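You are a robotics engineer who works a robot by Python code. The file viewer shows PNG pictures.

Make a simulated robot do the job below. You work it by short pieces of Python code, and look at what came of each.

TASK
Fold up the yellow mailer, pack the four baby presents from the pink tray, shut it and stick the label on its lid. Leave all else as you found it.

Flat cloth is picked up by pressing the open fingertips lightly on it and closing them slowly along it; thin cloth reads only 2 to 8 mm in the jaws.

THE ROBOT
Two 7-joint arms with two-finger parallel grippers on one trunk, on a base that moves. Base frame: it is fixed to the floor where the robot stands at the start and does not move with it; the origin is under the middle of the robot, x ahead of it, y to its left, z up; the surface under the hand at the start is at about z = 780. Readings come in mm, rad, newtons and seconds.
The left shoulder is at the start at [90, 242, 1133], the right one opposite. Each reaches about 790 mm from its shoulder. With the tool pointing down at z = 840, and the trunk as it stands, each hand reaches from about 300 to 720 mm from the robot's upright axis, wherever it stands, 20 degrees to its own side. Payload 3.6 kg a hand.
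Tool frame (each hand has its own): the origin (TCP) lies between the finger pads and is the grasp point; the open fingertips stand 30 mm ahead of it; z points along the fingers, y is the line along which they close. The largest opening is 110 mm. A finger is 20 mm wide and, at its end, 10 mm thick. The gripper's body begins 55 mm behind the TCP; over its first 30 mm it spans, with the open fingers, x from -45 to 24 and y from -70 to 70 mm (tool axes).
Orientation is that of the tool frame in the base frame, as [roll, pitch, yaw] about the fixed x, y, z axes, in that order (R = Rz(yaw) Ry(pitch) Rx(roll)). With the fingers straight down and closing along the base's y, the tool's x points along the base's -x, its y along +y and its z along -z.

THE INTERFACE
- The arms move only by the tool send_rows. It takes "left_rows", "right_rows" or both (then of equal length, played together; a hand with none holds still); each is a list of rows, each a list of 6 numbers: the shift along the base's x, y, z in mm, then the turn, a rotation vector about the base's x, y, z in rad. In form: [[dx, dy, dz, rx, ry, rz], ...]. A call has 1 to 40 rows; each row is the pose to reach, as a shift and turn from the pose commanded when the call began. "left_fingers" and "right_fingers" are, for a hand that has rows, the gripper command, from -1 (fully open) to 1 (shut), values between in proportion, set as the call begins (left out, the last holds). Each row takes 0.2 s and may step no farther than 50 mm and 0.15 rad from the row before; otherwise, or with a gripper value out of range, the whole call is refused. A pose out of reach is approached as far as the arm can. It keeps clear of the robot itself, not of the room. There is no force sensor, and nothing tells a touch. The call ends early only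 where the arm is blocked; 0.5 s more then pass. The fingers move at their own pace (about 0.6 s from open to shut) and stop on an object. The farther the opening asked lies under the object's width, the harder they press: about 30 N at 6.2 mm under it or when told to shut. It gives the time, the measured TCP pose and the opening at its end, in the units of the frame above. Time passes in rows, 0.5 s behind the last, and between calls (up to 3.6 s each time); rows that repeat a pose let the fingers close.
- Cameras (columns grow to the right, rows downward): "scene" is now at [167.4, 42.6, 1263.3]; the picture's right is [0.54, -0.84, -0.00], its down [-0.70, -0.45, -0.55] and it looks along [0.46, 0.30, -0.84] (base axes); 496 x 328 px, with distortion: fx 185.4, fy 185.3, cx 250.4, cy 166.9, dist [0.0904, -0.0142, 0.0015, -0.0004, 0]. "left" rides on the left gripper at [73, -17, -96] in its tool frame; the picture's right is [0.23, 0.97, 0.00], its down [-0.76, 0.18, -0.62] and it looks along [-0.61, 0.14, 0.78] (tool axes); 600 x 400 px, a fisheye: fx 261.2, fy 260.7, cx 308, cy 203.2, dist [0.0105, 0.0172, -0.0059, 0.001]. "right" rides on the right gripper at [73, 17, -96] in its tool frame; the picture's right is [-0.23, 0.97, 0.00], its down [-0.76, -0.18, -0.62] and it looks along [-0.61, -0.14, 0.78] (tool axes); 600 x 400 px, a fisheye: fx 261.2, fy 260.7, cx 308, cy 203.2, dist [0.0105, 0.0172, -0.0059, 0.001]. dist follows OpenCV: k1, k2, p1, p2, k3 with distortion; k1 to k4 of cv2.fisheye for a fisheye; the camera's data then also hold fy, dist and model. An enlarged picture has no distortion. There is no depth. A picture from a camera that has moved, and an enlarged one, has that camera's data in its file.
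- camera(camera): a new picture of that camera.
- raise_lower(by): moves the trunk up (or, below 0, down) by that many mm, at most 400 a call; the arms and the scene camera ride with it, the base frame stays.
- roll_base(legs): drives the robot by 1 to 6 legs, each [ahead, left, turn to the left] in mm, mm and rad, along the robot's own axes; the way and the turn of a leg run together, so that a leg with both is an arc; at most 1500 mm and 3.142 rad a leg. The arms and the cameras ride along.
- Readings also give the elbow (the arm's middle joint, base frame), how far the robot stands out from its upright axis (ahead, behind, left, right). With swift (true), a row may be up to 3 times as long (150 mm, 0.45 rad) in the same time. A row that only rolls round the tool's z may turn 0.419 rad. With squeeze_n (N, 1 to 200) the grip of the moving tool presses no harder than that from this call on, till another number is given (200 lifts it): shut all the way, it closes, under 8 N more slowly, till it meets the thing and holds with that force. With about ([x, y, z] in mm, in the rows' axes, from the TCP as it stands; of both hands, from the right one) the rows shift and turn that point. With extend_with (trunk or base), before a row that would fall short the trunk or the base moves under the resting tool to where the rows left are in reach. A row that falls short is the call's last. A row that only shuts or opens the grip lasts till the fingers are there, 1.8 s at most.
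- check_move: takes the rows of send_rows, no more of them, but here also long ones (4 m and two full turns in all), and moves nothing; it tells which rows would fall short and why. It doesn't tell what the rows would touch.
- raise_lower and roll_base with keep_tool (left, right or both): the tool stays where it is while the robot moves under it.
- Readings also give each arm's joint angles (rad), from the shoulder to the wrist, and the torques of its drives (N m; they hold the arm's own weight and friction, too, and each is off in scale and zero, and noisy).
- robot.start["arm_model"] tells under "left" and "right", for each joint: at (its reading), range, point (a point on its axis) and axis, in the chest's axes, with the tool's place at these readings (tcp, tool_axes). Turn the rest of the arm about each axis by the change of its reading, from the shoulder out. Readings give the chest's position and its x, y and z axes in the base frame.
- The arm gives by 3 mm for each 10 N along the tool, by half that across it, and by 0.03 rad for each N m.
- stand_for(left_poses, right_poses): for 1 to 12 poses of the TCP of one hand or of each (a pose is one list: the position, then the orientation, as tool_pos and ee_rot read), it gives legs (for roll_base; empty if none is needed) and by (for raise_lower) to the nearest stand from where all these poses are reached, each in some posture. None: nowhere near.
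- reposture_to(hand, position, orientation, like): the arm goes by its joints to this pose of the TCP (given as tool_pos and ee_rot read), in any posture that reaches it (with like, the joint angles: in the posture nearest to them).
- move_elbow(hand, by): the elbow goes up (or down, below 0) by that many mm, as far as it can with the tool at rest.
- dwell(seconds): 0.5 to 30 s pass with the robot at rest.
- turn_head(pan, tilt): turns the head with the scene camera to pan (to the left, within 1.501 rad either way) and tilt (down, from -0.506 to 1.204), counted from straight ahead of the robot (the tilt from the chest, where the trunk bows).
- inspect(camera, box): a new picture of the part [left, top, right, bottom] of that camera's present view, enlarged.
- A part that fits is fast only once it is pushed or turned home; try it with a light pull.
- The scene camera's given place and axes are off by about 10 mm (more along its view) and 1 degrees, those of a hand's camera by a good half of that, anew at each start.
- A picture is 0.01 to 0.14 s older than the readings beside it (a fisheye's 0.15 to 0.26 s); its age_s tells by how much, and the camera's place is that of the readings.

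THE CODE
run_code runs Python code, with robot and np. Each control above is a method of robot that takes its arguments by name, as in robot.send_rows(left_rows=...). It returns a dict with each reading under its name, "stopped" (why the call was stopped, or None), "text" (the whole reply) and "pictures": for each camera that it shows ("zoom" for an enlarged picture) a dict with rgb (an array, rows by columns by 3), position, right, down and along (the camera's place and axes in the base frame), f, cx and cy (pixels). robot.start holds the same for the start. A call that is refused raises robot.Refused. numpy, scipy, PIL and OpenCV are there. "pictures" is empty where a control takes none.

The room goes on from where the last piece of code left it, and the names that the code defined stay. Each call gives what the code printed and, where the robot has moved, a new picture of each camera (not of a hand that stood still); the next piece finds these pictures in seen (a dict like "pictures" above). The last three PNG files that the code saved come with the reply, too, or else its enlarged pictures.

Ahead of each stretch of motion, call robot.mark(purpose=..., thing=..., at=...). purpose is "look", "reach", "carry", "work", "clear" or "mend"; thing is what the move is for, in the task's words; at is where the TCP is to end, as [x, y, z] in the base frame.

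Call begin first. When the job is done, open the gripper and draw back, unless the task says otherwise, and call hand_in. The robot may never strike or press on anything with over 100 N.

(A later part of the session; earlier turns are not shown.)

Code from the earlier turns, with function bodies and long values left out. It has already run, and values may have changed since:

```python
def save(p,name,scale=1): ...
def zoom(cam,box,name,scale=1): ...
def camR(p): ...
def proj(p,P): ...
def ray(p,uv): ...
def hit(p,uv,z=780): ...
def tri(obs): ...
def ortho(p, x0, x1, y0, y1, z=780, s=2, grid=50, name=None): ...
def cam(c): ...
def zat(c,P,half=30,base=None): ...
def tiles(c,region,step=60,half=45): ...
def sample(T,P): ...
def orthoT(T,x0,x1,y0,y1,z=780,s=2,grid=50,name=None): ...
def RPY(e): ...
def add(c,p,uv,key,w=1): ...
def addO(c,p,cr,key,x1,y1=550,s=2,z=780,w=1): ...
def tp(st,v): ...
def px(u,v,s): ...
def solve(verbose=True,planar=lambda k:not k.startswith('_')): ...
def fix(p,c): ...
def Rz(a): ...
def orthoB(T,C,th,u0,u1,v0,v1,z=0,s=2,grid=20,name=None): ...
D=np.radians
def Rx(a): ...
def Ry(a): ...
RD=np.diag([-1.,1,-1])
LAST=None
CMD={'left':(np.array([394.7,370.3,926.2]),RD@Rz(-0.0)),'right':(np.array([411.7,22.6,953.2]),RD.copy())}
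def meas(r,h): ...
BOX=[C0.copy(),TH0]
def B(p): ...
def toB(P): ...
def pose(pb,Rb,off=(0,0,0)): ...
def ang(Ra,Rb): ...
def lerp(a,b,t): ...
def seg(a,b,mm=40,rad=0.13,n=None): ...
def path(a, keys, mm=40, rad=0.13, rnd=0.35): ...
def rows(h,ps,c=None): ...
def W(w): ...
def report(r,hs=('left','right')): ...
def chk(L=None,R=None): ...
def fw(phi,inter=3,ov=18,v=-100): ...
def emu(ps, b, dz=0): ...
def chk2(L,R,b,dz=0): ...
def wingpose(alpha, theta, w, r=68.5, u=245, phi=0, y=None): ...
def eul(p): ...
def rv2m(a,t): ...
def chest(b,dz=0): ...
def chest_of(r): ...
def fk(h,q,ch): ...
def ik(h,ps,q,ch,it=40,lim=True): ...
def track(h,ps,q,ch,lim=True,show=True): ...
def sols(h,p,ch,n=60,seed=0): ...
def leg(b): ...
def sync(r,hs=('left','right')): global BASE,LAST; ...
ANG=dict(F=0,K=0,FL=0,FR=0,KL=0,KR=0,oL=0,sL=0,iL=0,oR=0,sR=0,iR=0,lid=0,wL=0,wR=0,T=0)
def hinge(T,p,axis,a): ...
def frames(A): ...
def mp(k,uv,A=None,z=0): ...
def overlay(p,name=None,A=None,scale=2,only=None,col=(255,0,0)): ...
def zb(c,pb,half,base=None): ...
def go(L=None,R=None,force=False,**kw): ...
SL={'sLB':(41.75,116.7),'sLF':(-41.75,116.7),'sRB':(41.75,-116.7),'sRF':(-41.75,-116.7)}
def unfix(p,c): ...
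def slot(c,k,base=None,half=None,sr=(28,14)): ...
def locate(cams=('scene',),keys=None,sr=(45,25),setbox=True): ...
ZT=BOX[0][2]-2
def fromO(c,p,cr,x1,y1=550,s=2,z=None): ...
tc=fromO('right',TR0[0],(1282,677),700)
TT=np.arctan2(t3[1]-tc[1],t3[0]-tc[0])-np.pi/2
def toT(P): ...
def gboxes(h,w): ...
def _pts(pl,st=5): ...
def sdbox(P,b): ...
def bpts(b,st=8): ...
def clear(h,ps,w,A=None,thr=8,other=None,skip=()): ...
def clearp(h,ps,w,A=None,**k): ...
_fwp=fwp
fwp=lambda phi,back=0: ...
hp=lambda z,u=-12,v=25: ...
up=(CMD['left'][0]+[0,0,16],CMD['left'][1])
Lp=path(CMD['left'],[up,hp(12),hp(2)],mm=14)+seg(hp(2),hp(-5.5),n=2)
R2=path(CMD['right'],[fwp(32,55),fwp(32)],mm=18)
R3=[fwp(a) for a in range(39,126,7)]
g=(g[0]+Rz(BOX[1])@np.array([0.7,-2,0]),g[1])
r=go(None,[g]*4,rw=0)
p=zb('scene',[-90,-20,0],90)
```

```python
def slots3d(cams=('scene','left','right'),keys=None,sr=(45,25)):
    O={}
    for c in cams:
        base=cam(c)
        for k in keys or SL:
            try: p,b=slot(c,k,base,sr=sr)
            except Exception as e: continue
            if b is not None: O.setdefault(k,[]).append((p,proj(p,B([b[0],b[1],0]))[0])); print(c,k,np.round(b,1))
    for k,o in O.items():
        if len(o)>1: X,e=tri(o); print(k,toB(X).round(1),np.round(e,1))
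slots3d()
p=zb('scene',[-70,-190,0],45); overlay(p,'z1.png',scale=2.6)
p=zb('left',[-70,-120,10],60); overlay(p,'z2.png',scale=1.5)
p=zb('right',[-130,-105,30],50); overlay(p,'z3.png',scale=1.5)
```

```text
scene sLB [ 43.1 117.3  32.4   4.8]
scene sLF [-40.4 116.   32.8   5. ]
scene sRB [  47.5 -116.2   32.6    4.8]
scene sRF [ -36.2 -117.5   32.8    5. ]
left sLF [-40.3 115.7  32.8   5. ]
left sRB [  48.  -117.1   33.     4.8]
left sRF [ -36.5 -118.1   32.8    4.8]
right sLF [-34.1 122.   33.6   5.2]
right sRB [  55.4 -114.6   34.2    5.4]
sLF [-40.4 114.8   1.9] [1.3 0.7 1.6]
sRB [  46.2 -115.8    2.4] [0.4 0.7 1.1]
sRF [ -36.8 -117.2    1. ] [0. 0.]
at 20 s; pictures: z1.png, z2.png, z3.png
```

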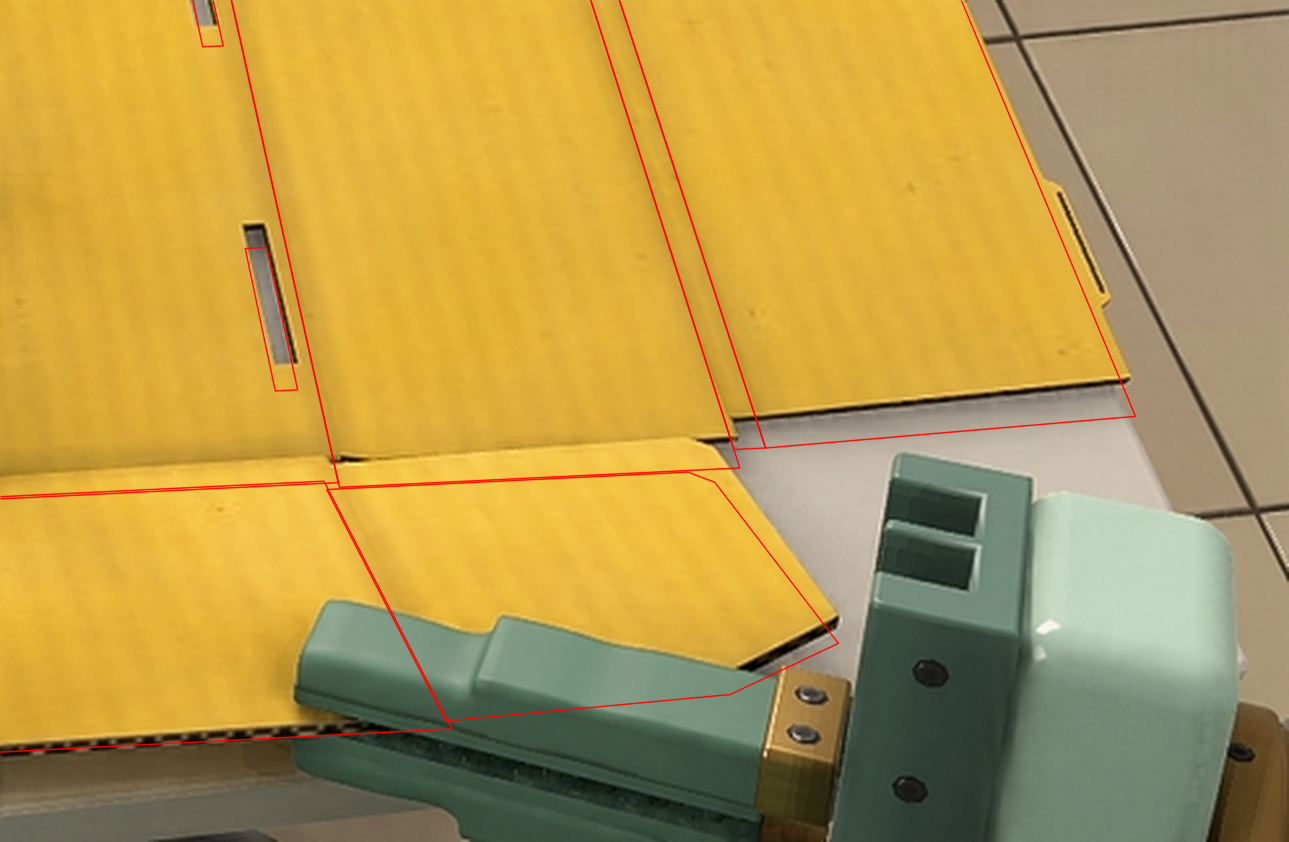

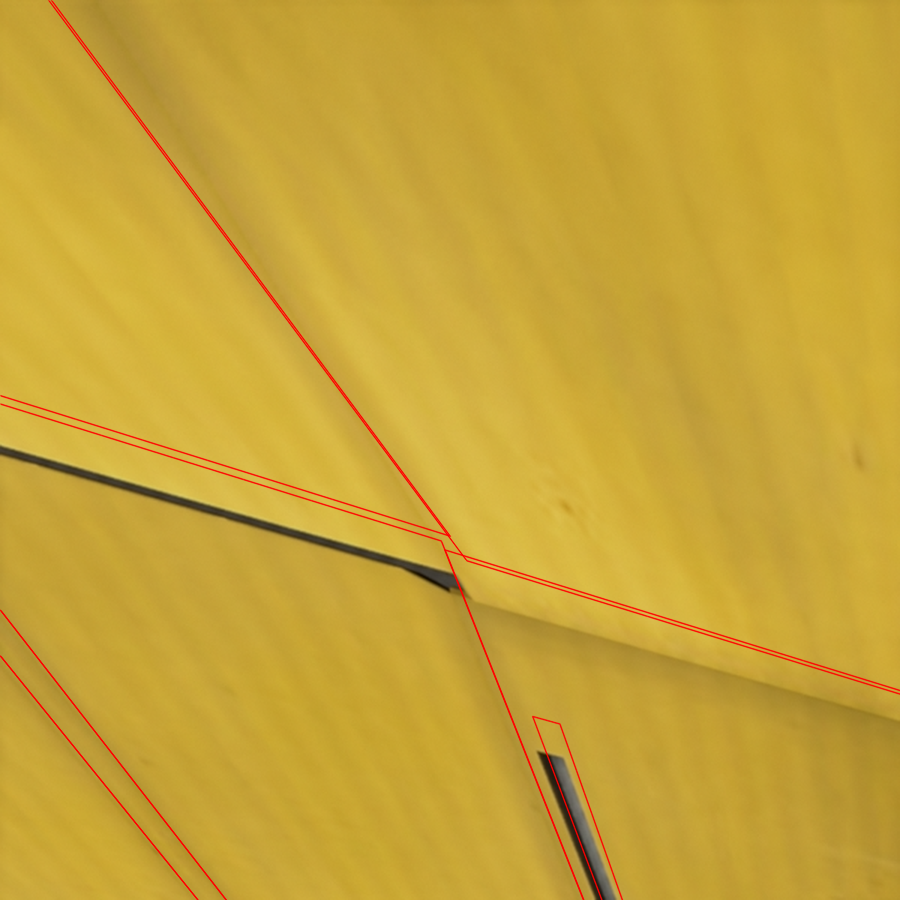

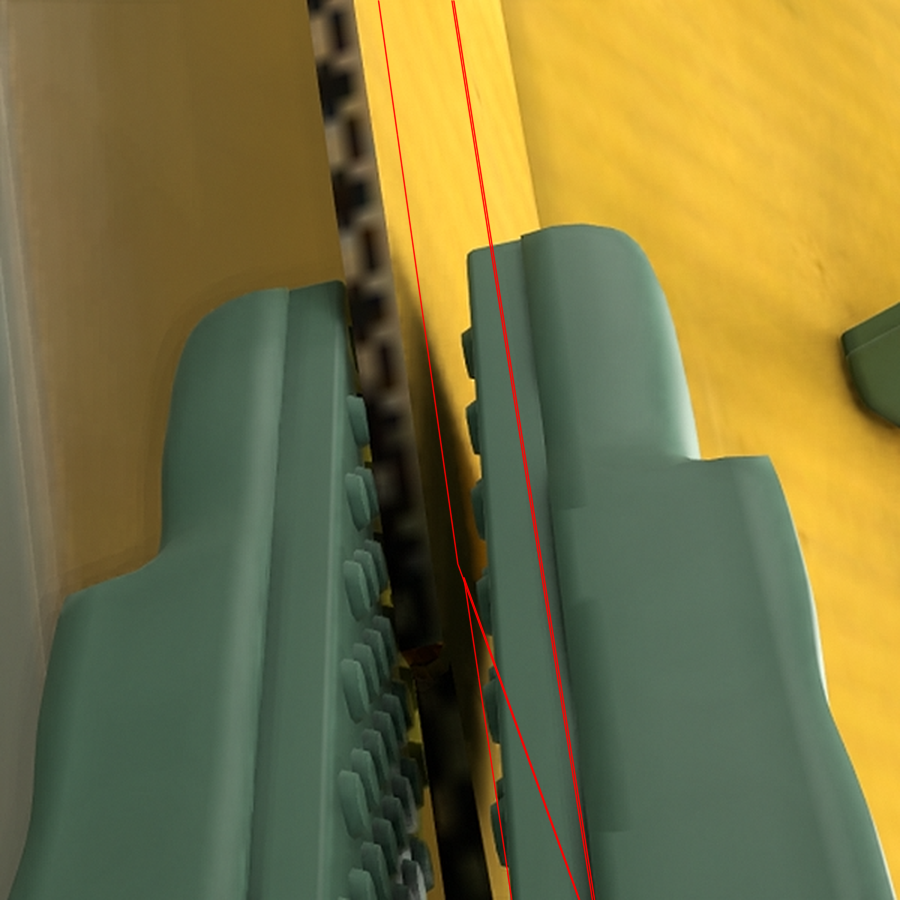

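```python
locate()
def swing(ps,pb,axis,deg):
    Q=rv2m(Rz(BOX[1])@np.array(axis,float),D(deg)); c=B(pb); return (c+Q@(ps[0]-c),Q@ps[1])
g=CMD['right']; R3=[swing(g,(-79,0,-1),(0,1,0),a) for a in np.linspace(0,87,13)[1:]]
r=go(None,R3); print(r['right_joint torques'],r['left_joint torques'])
def fitang(key,uv,obs,rng=(-10,180),A=None):
    A=dict(A or ANG); best=None
    for a in np.arange(*rng,0.25):
        A[key[0]]=a; P=B(mp(key[1],uv,A)); e=sum(np.linalg.norm(np.cross(P-p['position'],ray(p,q)[0]))**2 for p,q in obs)
        if best is None or e<best[1]: best=(a,e)
    return best[0],np.sqrt(best[1])
ANG['F']=115
p=zb('scene',[-70,-20,30],90); overlay(p,'z1.png',scale=2.6)
r=go(None,[CMD['right']]*3,rw=90)
p2=zb('scene',[-70,-20,30],90); overlay(p2,'z2.png',scale=2.6,A=dict(ANG,F=90))
p3=zb('right',[-70,-60,50],150); overlay(p3,'z3.png',scale=1.5,A=dict(ANG,F=90))
```

```text
scene sLB [ 43.1 117.3  32.4   4.8]
scene sLF [-40.4 115.9  32.8   5. ]
scene sRB [  47.5 -116.2   32.6    4.8]
scene sRF [ -36.2 -117.5   32.8    5. ]
centre [447.5 206.3] deg 10.62 res 0.2
right tcpB [ -43.3 -124.7   71.9] errB [-0.9  0.5  1.4] rot [ 0.006 -0.009  0.002] w 2.6 q [ 1.07  0.86 -1.19  1.57 -1.26  1.37 -1.38] elb [ 294. -264.  999.]
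[10.2, 3.81, 6.0, 3.11, 0.41, 0.15, 0.26] [5.85, -2.22, 0.65, 0.83, 0.41, 0.52, -0.18]
right tcpB [ -44.8 -122.3   71.4] errB [-2.4  2.9  0.9] rot [ 0.007 -0.002  0.001] w 90.2 q [ 1.07  0.86 -1.19  1.57 -1.26  1.37 -1.38] elb [ 291. -266.  997.]
at 24 s; pictures: scene, right, z1.png, z2.png, z3.png
```

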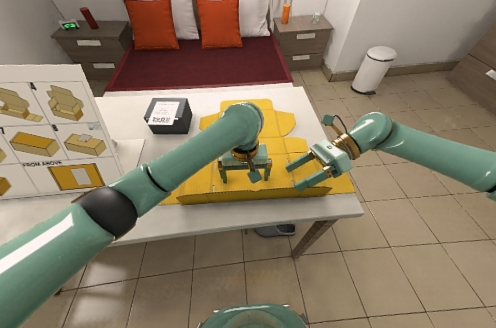

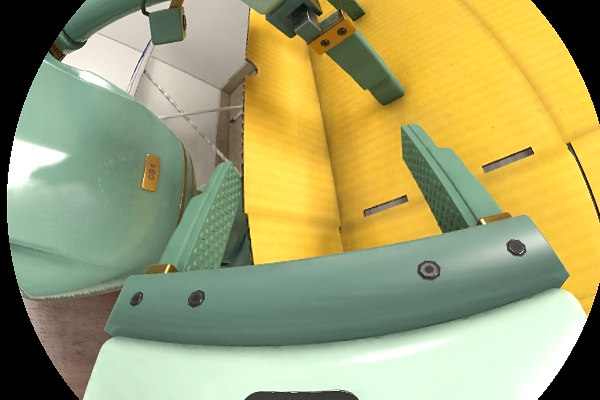

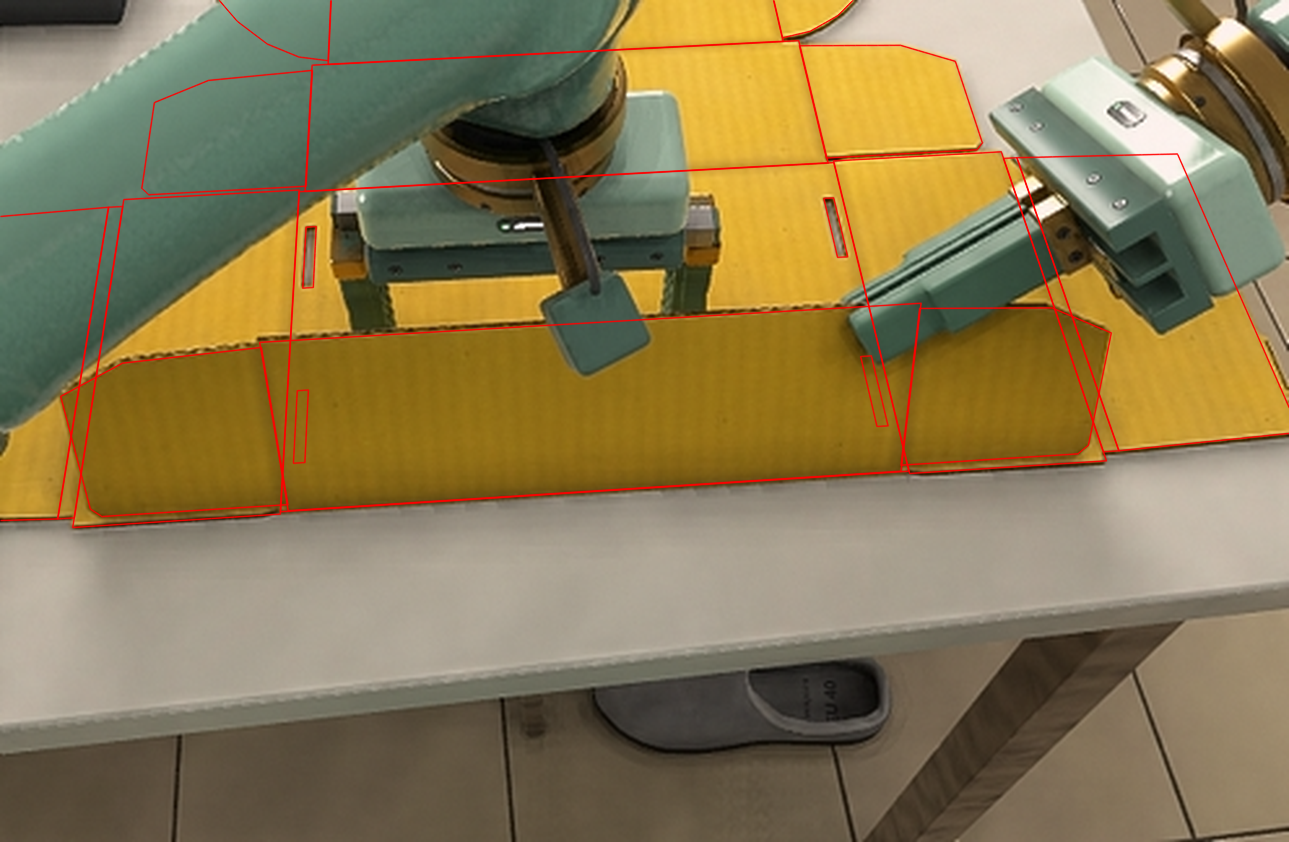

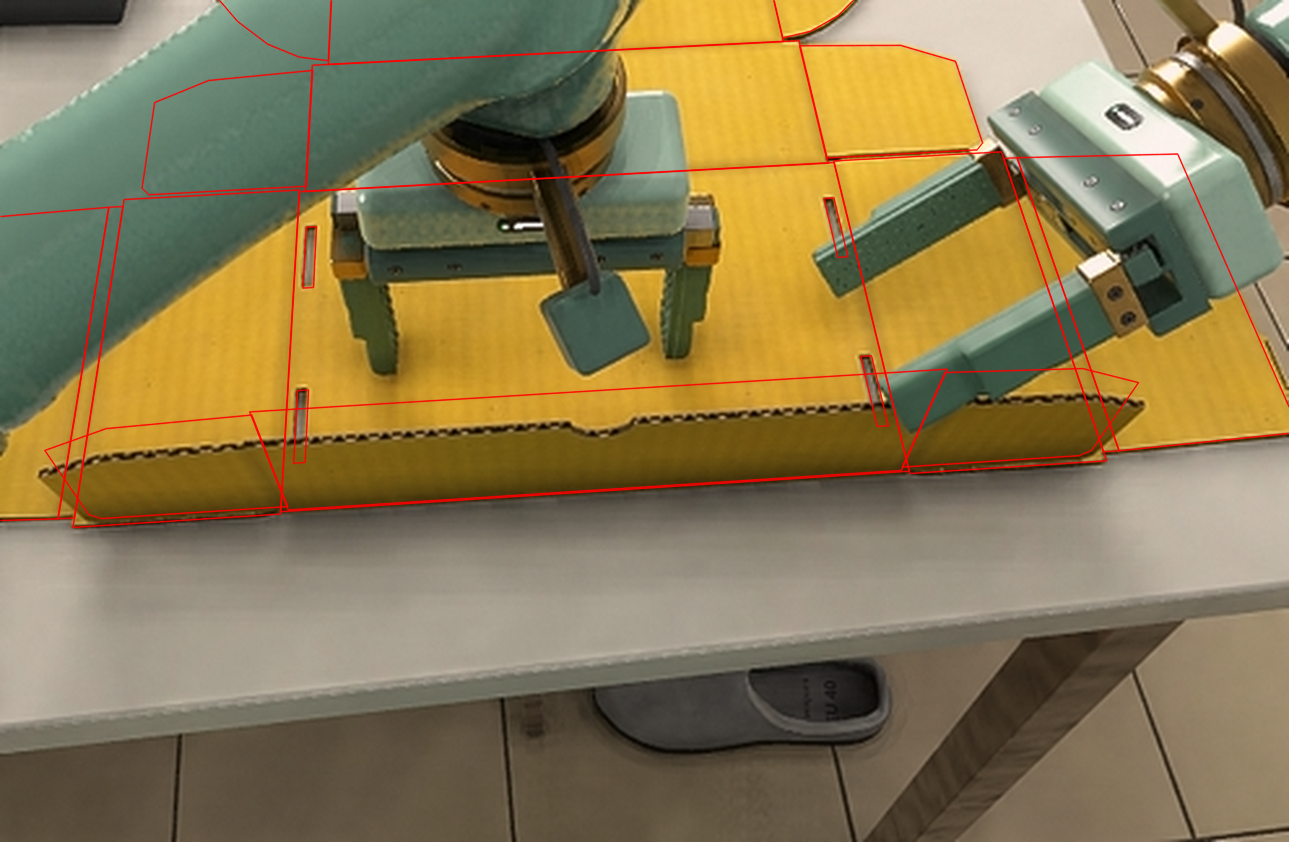

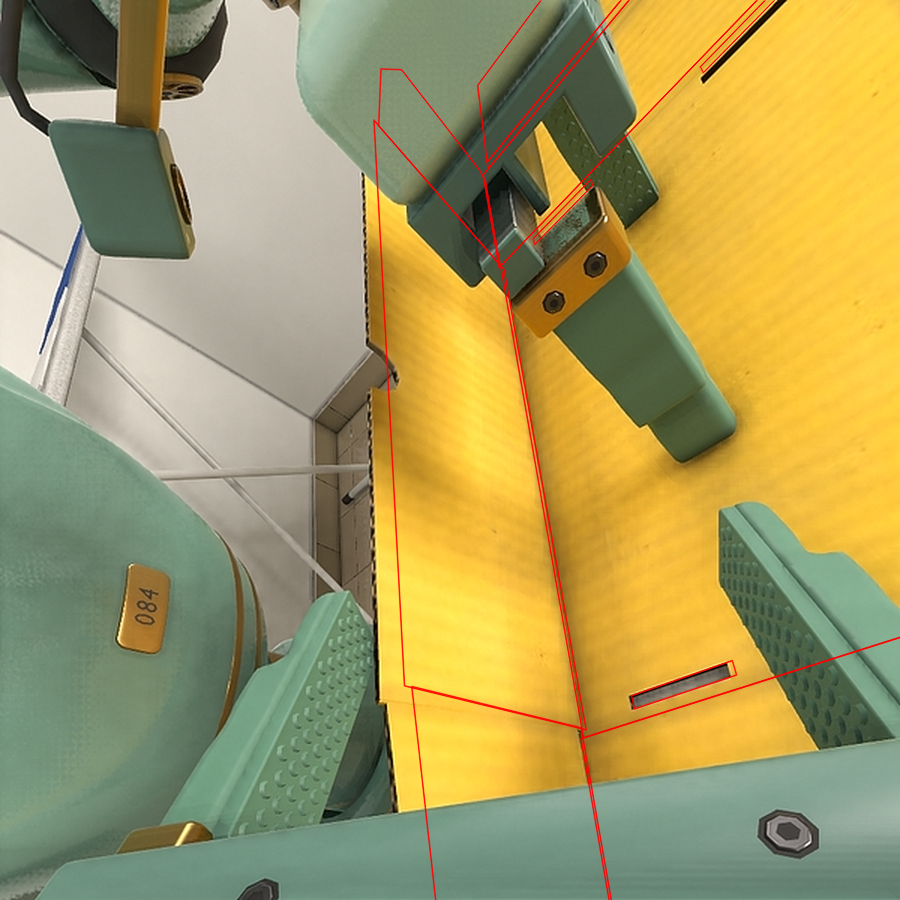

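```python
a=fitang(('F','F'),(-156.7,120.3),[(p2,px(249,442,2.6))]); print(a)
a=fitang(('F','F'),(-156.7,-120.3),[(p3,px(380,703,1.5))]); print(a)
ANG['F']=a[0]
print(clear('right',meas(r,'right'),90))
p=zb('right',mp('F',(-156,-110)),40); overlay(p,'z1.png',scale=1.5)
```

```text
(np.float64(81.75), np.float64(0.5926747274840974))
(np.float64(82.0), np.float64(0.9032304917596521))
[('F', 'tip-', 2.3), ('FR', 'tip-', 6.5)]
at 24 s; pictures: z1.png
```

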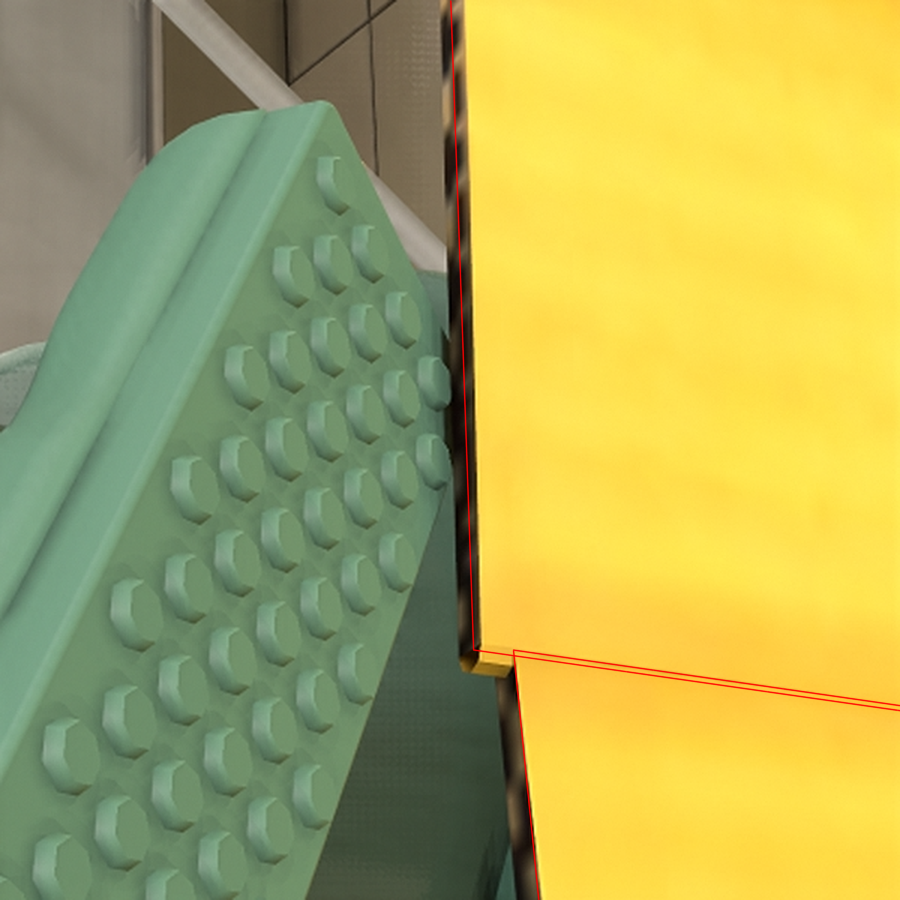

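```python
robot.mark(purpose='work',thing='yellow mailer: crease the front wall',at=list(CMD['right'][0]))
g=CMD['right']
r=go(None,[g]*4+[swing(g,(-79,0,-1),(0,1,0),a) for a in (4,8,10,10)],rw=0)
p=zb('scene',[-70,-20,30],90); overlay(p,'z1.png',scale=2.6,A=dict(ANG,F=126))
Bc=[BOX[0].copy(),BOX[1]]
Bn=[tc+Rz(TT)@np.array([128,180,2.]),TT-D(12)]; print(Bn)
def rebox(ps,b0,b1):
    Q=Rz(b1[1]-b0[1]); return (b1[0]+Q@(ps[0]-b0[0]),Q@ps[1])
Rb_=[swing(g,(-79,0,-1),(0,1,0),a) for a in (3,-5,-13,-21,-29)]
g90=Rb_[-1]; gN=rebox(g90,Bc,Bn); gN=(gN[0]+[0,0,0.5],gN[1])
Rs=seg(g90,gN,mm=18)
Lp=path(CMD['left'],[hp(105),pose([-15,180,125],RD,(0,0,30))],mm=32)
print(len(Lp),len(Rs)); clearp('left',Lp,110,A=dict(ANG,F=100),skip=('floor',)); chk(Lp,Rb_+Rs)
```

```text
right tcpB [ -29.9 -122.5   64.4] errB [0.7 2.7 1.3] rot [ 0.005 -0.009  0.002] w 2.6 q [ 1.11  0.78 -1.23  1.4  -1.24  1.53 -1.38] elb [ 309. -244.  993.]
[array([454.68729285, 108.61098506, 781.65939391]), np.float64(0.011515519389909523)]
8 5
every row is in reach
at 27 s; pictures: scene, right, z1.png
```

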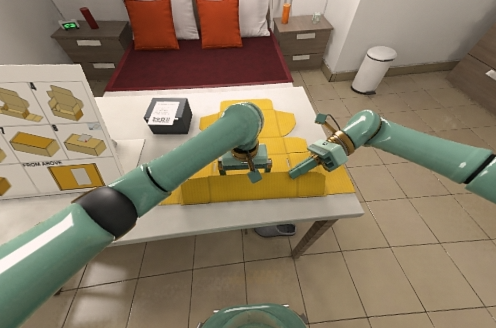

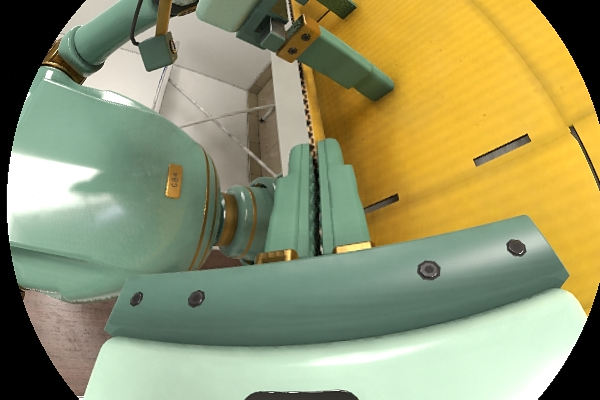

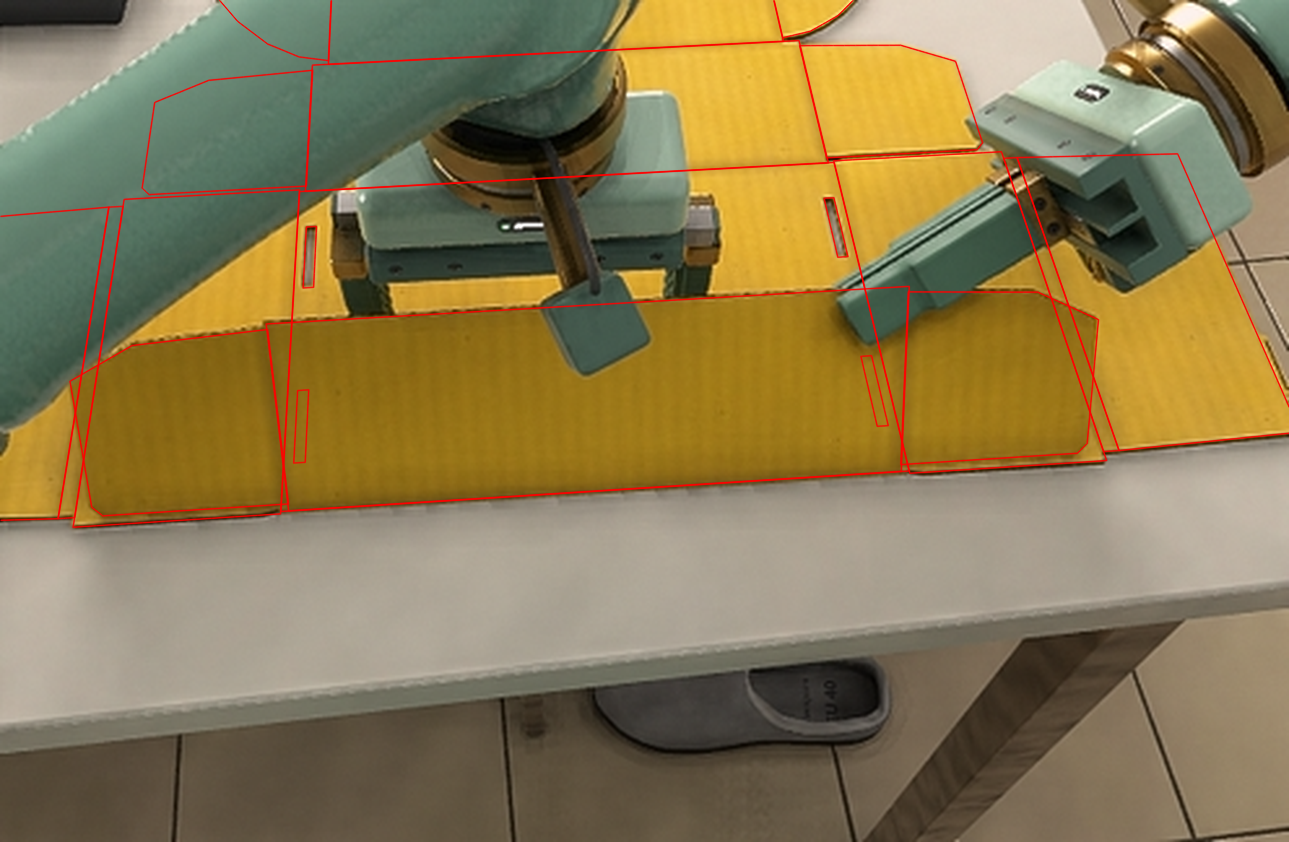

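```python
robot.mark(purpose='carry',thing='yellow mailer: back ear over the table edge',at=list(gN[0]))
r=go([CMD['left']]*2+Lp,Rb_+Rs)
BOX[:]=[Bn[0].copy(),Bn[1]]; ANG['F']=90
locate()
p=zb('scene',[40,-60,0],110); overlay(p,'z1.png',scale=2.6); pe=p
p=zb('scene',[120,-180,0],40); overlay(p,'z2.png',scale=2.6); pe2=p
```

```text
left tcpB [-15.9 181.  155.6] errB [-0.9  1.   0.6] rot [-0.004 -0.002 -0.006] w 110.1 q [ 1.39  0.61 -1.1   1.88  2.25 -2.4   2.07] elb [ 219.  594. 1044.]
right tcpB [-112.1 -203.9   81.4] errB [1.  2.7 1.6] rot [ 0.005 -0.01   0.006] w 2.9 q [ 0.66  1.38 -0.98  2.08 -1.04  0.76 -1.64] elb [ 183. -371. 1066.]
scene sLB [ 41.5 117.9  32.6   4.6]
scene sRB [  42.  -115.8   32.8    4.4]
centre [454.7 109.6] deg 0.79 res 0.1
at 29 s; pictures: scene, right, left, z1.png, z2.png
```

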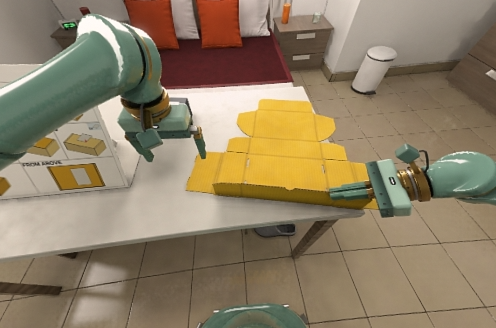

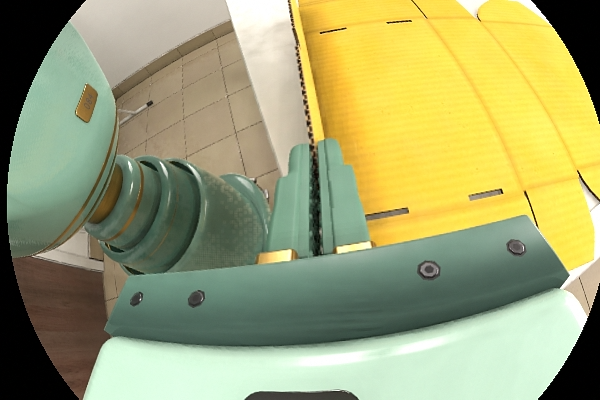

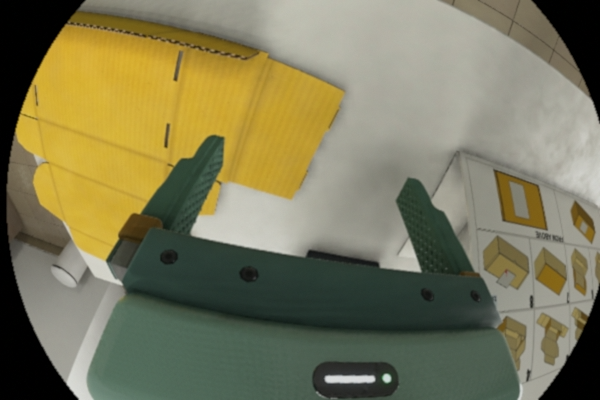

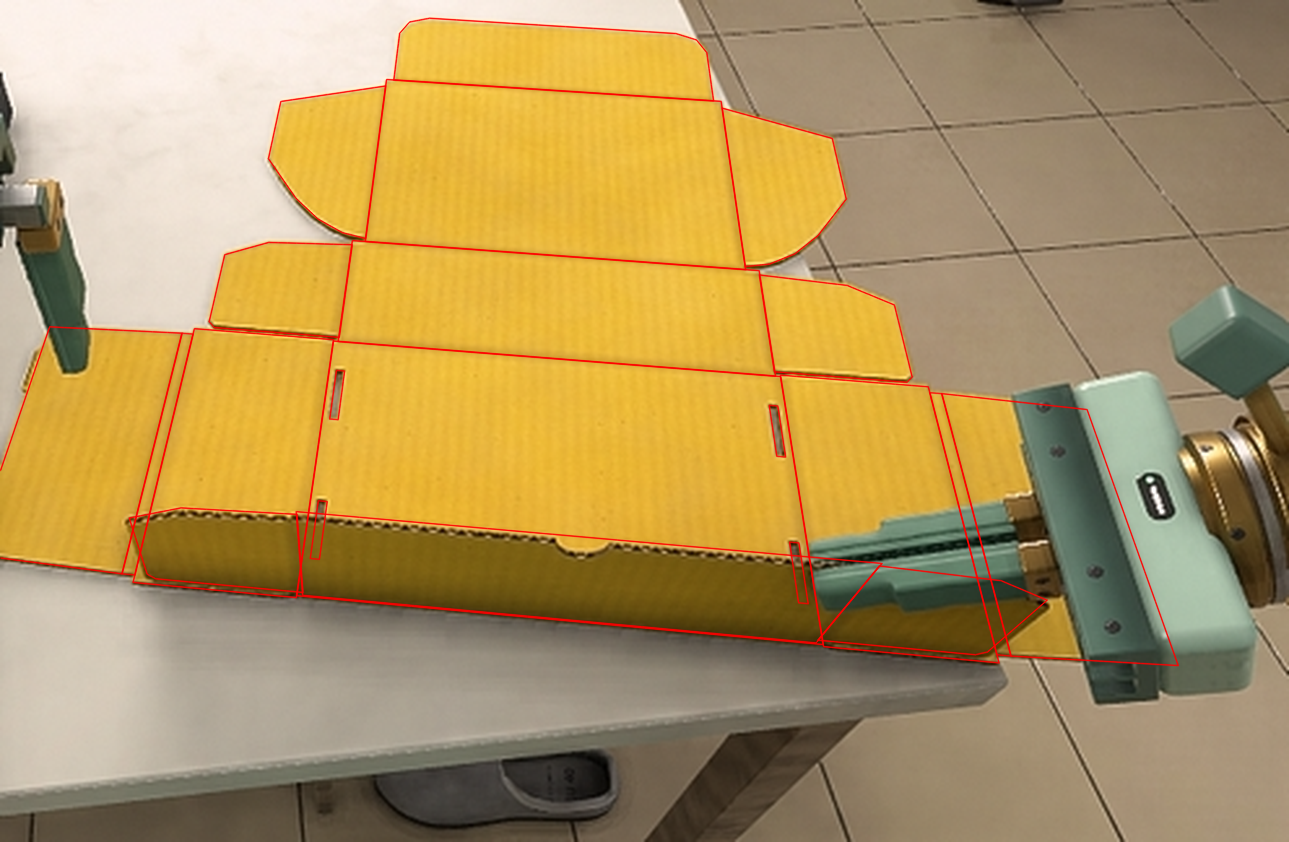

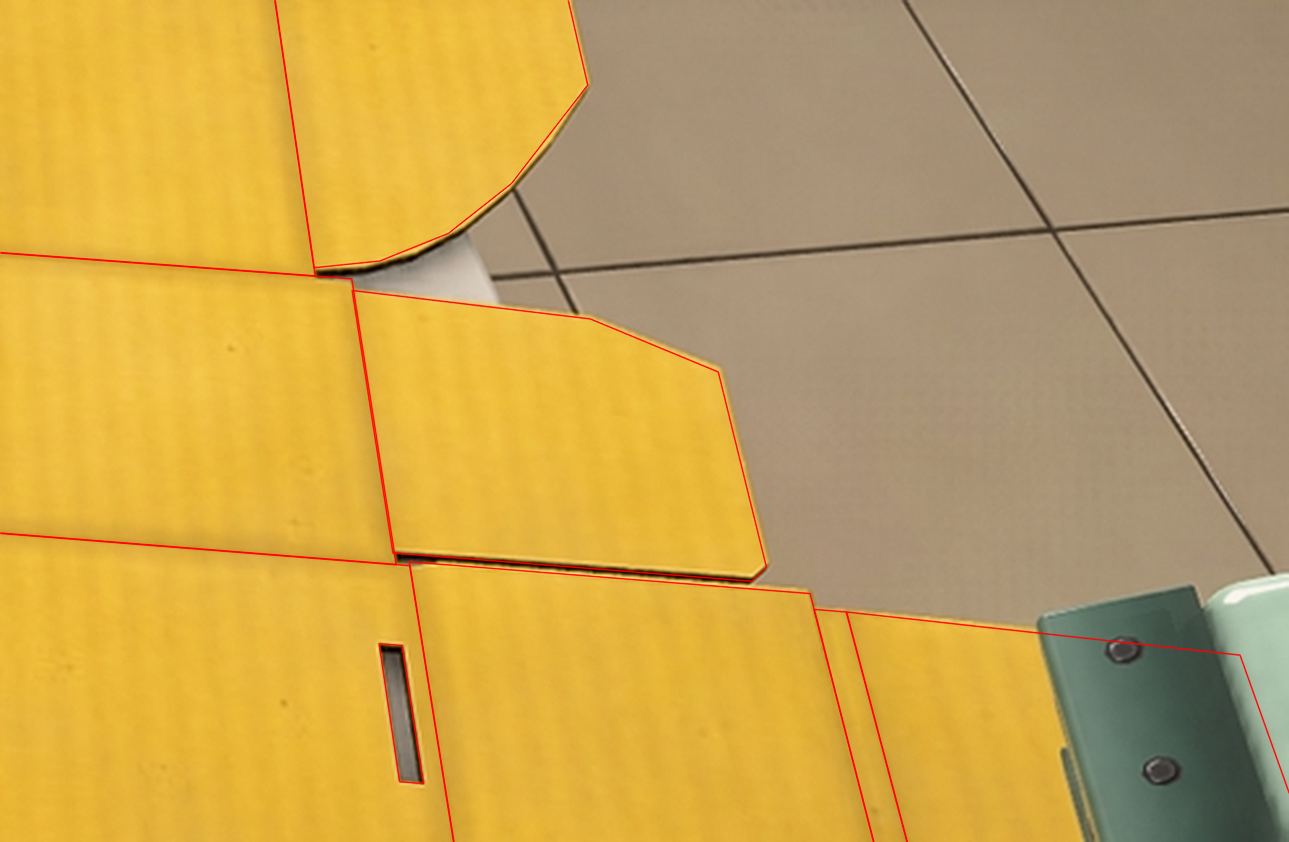

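```python
def kwp(phi,back=0,v=-160,beta=58,rt=45):
    ph=D(phi); b=D(beta); e=np.array([np.cos(ph),0,np.sin(ph)]); vv=np.array([0,1.,0])
    z=-np.cos(b)*e+np.sin(b)*vv; x=np.sin(b)*e+np.cos(b)*vv; Rb=np.stack([x,np.cross(z,x),z],1)
    return pose(np.array([79,v,-1])+rt*e-back*z,Rb,(0,0,30))
print(toT(hit(pe2,[px(500,302,2.6),px(467,233,2.6)],ZT)))
for v in(-160,-165):
  print('v',v)
  clearp('right',[kwp(0,45,v=v),kwp(0,v=v)],40,thr=10)
  clearp('right',[kwp(a,v=v) for a in range(0,131,10)],3,[dict(ANG,K=a) for a in range(0,131,10)],skip=('KR',),thr=7)
keys=[kwp(0,45),kwp(0),kwp(45),kwp(90),kwp(128)]
hp=lambda z,u=-5,v=55:pose([u,v,z],RD,(0,0,30))
flap0=pose([0,-275,-20],Rx(D(65))@RD,(0,0,30)); flap1=pose([0,-100,20],RD,(0,0,30))
print(robot.stand_for(right_poses=[eul(p) for p in keys+[flap0,flap1]],left_poses=[eul(hp(0))])['text'])
for b,dz in [((50,40,0.1),-120),((50,40,0.25),-60),((50,40,0.25),-100),((50,0,0.35),0),((50,-40,0.45),0)]:
    print(b,dz,chk2(None,[kwp(60,60)]+keys,b,dz)[:200])
```

```text
[[249.70506304  -0.4107427   -0.        ]
 [270.44368029  -0.36348975   0.        ]]
v -160
1 [('table', 'tip+', -3.2)]
0 [('table', 'tip+', -3.2)]
1 [('table', 'tip+', -1.1)]
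2 [('table', 'tip+', 4.8)]
13 [('iR', 'body', -2.1)]
v -165
1 [('table', 'tip+', 1.7)]
0 [('table', 'tip+', 1.7)]
1 [('table', 'tip+', 1.9)]
13 [('iR', 'body', -2.1)]
legs: [[0.0, -150.0, 0.0]]
by: -200.0
(50, 40, 0.1) -120 right hand would fall short: row 2 (row 2: joint 6 at its end (1 is at the shoulder); short by 8.0 mm and 0.087 rad; another posture of the arm reaches the last pose; with extend_with the robot looks 
(50, 40, 0.25) -60 right hand would fall short: row 2 (row 2: joint 6 at its end (1 is at the shoulder); short by 7.0 mm and 0.07 rad; another posture of the arm reaches the last pose; with extend_with the robot looks f
(50, 40, 0.25) -100 every row is in reach
(50, 0, 0.35) 0 right hand would fall short: row 2 (row 2: the arm is stretched; short by 13.0 mm and 0.14 rad; another posture of the arm reaches the last pose; with extend_with the robot looks for a place from whic
(50, -40, 0.45) 0 every row is in reach
at 29 s; pictures: scene
```

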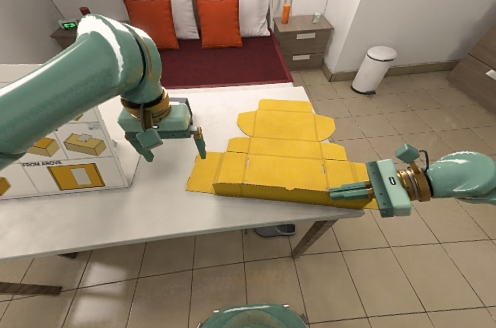

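```python
pl_=fix(zoom('scene',[260,215,350,275],'z0.png'),'scene')
ortho(pl_,250,600,-250,150,z=0,s=2.5,name='z1.png')
pb_=fix(zoom('right',[120,120,300,300],'z2.png',1.5),'right')
ortho(pb_,-300,400,-250,500,z=120,s=1.3,name='z3.png')
```

```text
at 29 s; pictures: z1.png, z2.png, z3.png
```

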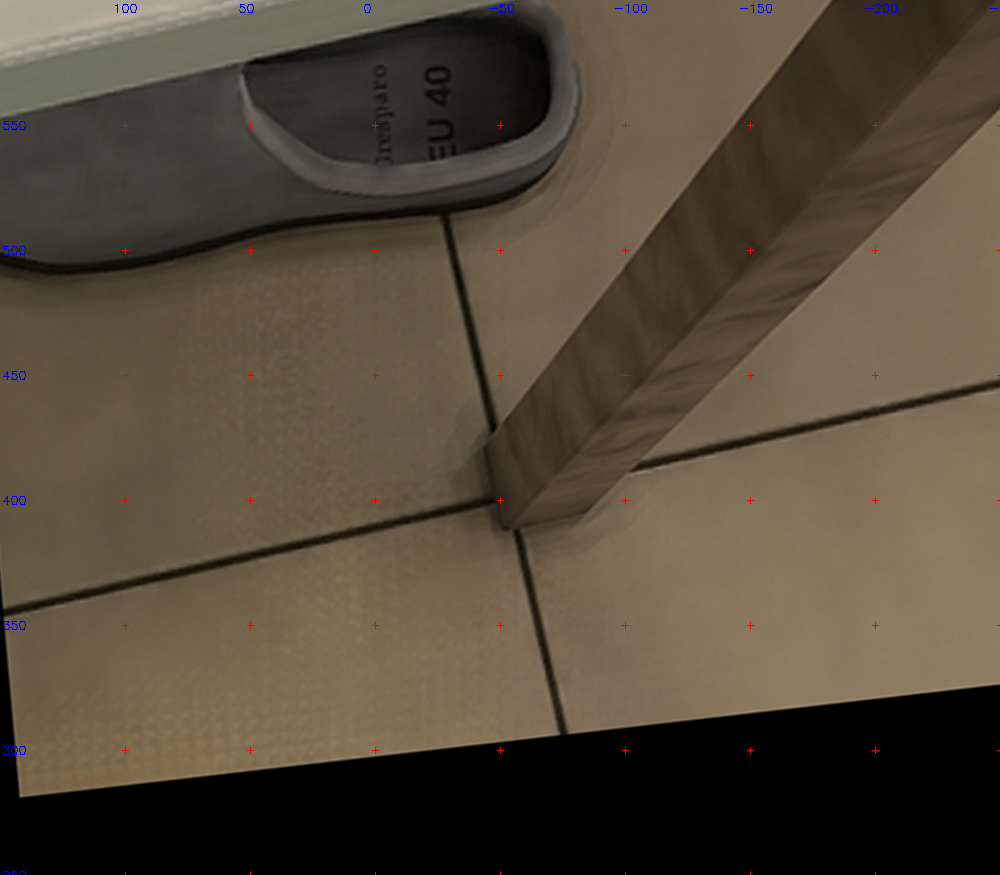

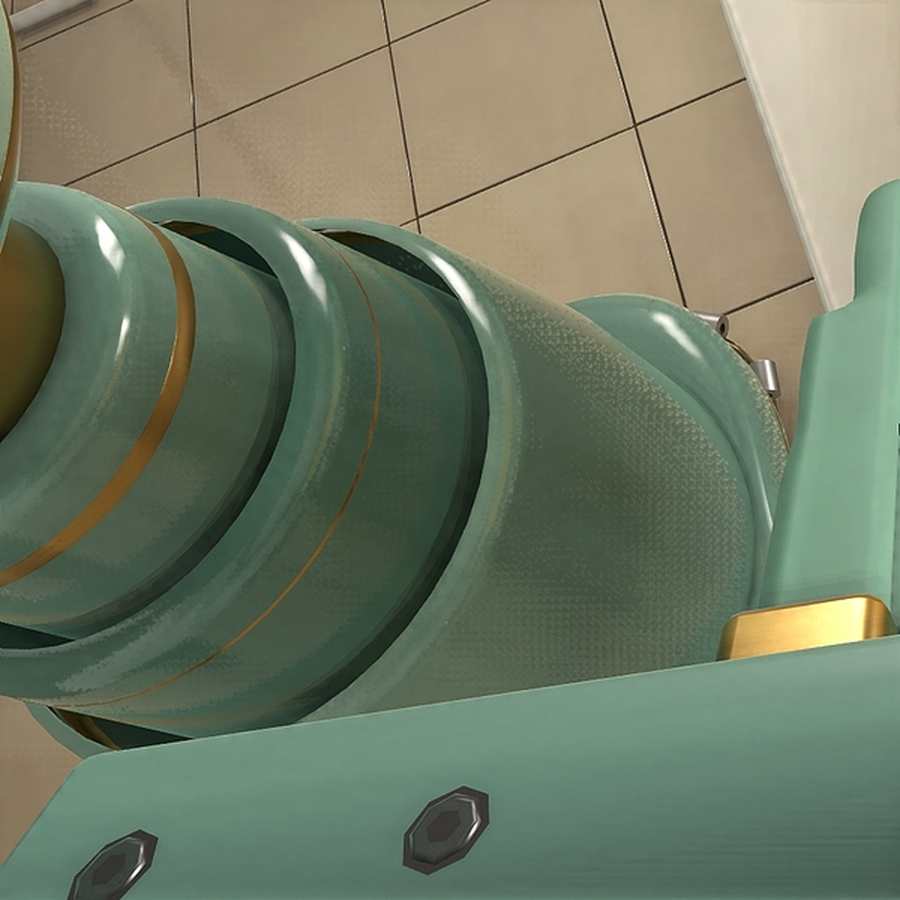

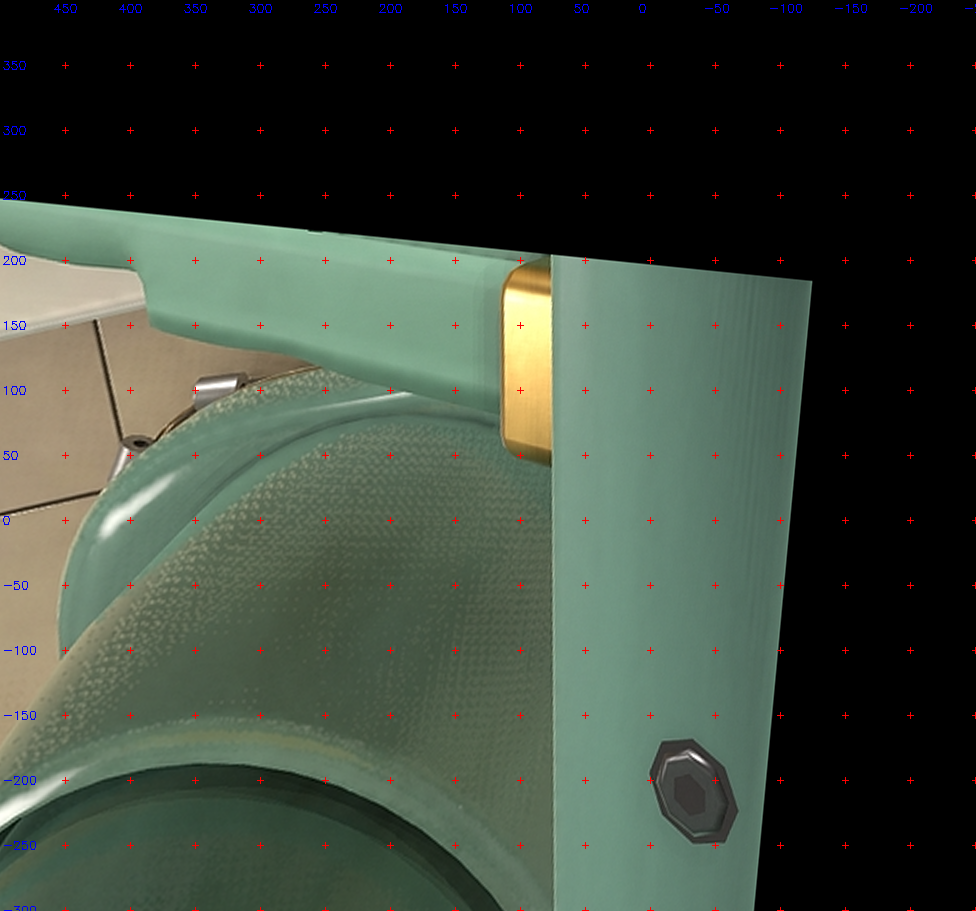

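```python
_kwp=kwp
kwp=lambda phi,back=0:_kwp(phi,back,v=-168,beta=59,rt=46)
keys=[kwp(60,60),kwp(0,45),kwp(0),kwp(45),kwp(90),kwp(128)]
Re=kwp(90)[1]
earp=lambda u,v,z=40:(B([u,v,z])-Re@np.array([0,0,30.]),Re)
later=[earp(50,-170),earp(0,-95),earp(-50,-210),earp(0,-95),pose([0,-300,30],Rx(D(65))@RD,(0,0,30)),flap0,pose([0,-100,120],Rx(D(30))@RD,(0,0,30)),flap1]
for b,dz in [((35,-50,0.5),0),((35,-40,0.45),0),((35,-40,0.45),-50),((30,-80,0.45),0),((30,-80,0.4),-50)]:
    print(b,dz,chk2([pose([-5,55,120],RD,(0,0,30)),hp(0)],keys+later,b,dz)[:260])
track('right',keys+later,LAST['right_joint angles'],chest((35,-50,0.5)));
```

```text
(35, -50, 0.5) 0 right hand would fall short: row 2, 11, 12, 13 (row 2: the arm is stretched; short by 4.0 mm and 0.035 rad; another posture of the arm reaches the last pose; with extend_with the robot looks for a place from which the rows are in reach)
(35, -40, 0.45) 0 right hand would fall short: row 2, 11, 12, 13 (row 2: the arm is stretched; short by 9.0 mm and 0.105 rad; another posture of the arm reaches the last pose; with extend_with the robot looks for a place from which the rows are in reach)
(35, -40, 0.45) -50 right hand would fall short: row 11, 12, 13 (row 11: joint 7 at its end (1 is at the shoulder); short by 31.0 mm and 0.227 rad; another posture of the arm reaches the last pose; with extend_with the robot looks for a place from which the rows are in reach)
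(30, -80, 0.45) 0 right hand would fall short: row 2, 11, 12 (row 2: the arm is stretched; short by 9.0 mm and 0.105 rad; another posture of the arm reaches the last pose; with extend_with the robot looks for a place from which the rows are in reach)
(30, -80, 0.4) -50 right hand would fall short: row 11, 12 (row 11: joint 7 at its end (1 is at the shoulder); short by 16.0 mm and 0.122 rad; another posture of the arm reaches the last pose; with extend_with the robot looks for a place from which the rows are in reach)
0 [ 0.72  1.36 -0.96  1.63 -0.86  1.18 -1.51] err 0.0 elbow [ 424. -455. 1065.] wrist [ 634. -296.  945.]
1 [ 1.    0.68 -1.2   0.39 -1.22  2.39 -1.54] err 0.065 elbow [ 483. -281.  961.] wrist [ 723. -281.  799.]
2 [ 0.9   0.72 -1.12  0.65 -1.12  2.15 -1.35] err 0.0 elbow [ 469. -299.  949.] wrist [ 698. -244.  781.]
3 [ 0.71  1.1  -0.89  1.46 -1.03  1.34 -1.31] err 0.0 elbow [ 440. -410. 1002.] wrist [ 651. -244.  893.]
4 [ 0.39  1.4  -0.76  2.03 -0.97  0.49 -1.49] err 0.0 elbow [ 405. -470. 1066.] wrist [ 539. -246.  940.]
5 [-0.16  1.37 -0.48  2.25 -1.04 -0.17 -1.86] err 0.0 elbow [ 372. -486. 1054.] wrist [ 441. -247.  906.]
6 [ 0.38  1.45 -0.85  2.12 -0.87  0.37 -1.55] err 0.0 elbow [ 402. -475. 1079.] wrist [ 510. -248.  935.]
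7 [ 0.65  1.27 -1.13  2.27 -2.1   0.3  -0.31] err 0.0 elbow [ 422. -444. 1033.] wrist [ 459. -174.  935.]
8 [ 0.53  1.68 -1.35  2.38  0.47  0.21 -2.98] err 0.0 elbow [ 382. -492. 1140.] wrist [ 410. -290.  935.]
9 [ 1.78  1.18 -2.41  2.27 -0.88 -0.21 -1.09] err 0.0 elbow [ 483. -401. 1113.] wrist [ 459. -174.  935.]
10 [ 0.44  1.75 -1.36  2.02 -2.57 -0.82 -0.98] err 0.0 elbow [ 377. -494. 1161.] wrist [ 462. -390.  905.]
11 [ 0.43  1.57 -1.36  1.93 -2.61 -0.73 -1.04] err 0.0 elbow [ 389. -487. 1107.] wrist [ 461. -365.  855.]
12 [-0.48  2.55  0.29  2.44 -2.25  0.21 -0.71] err 0.0 elbow [ 473. -278. 1321.] wrist [ 458. -100. 1092.]
13 [-1.13  2.55  0.9   2.15 -2.02  1.18 -1.46] err 0.024 elbow [ 538. -228. 1180.] wrist [ 459.    3. 1025.]
at 29 s; pictures: scene
```

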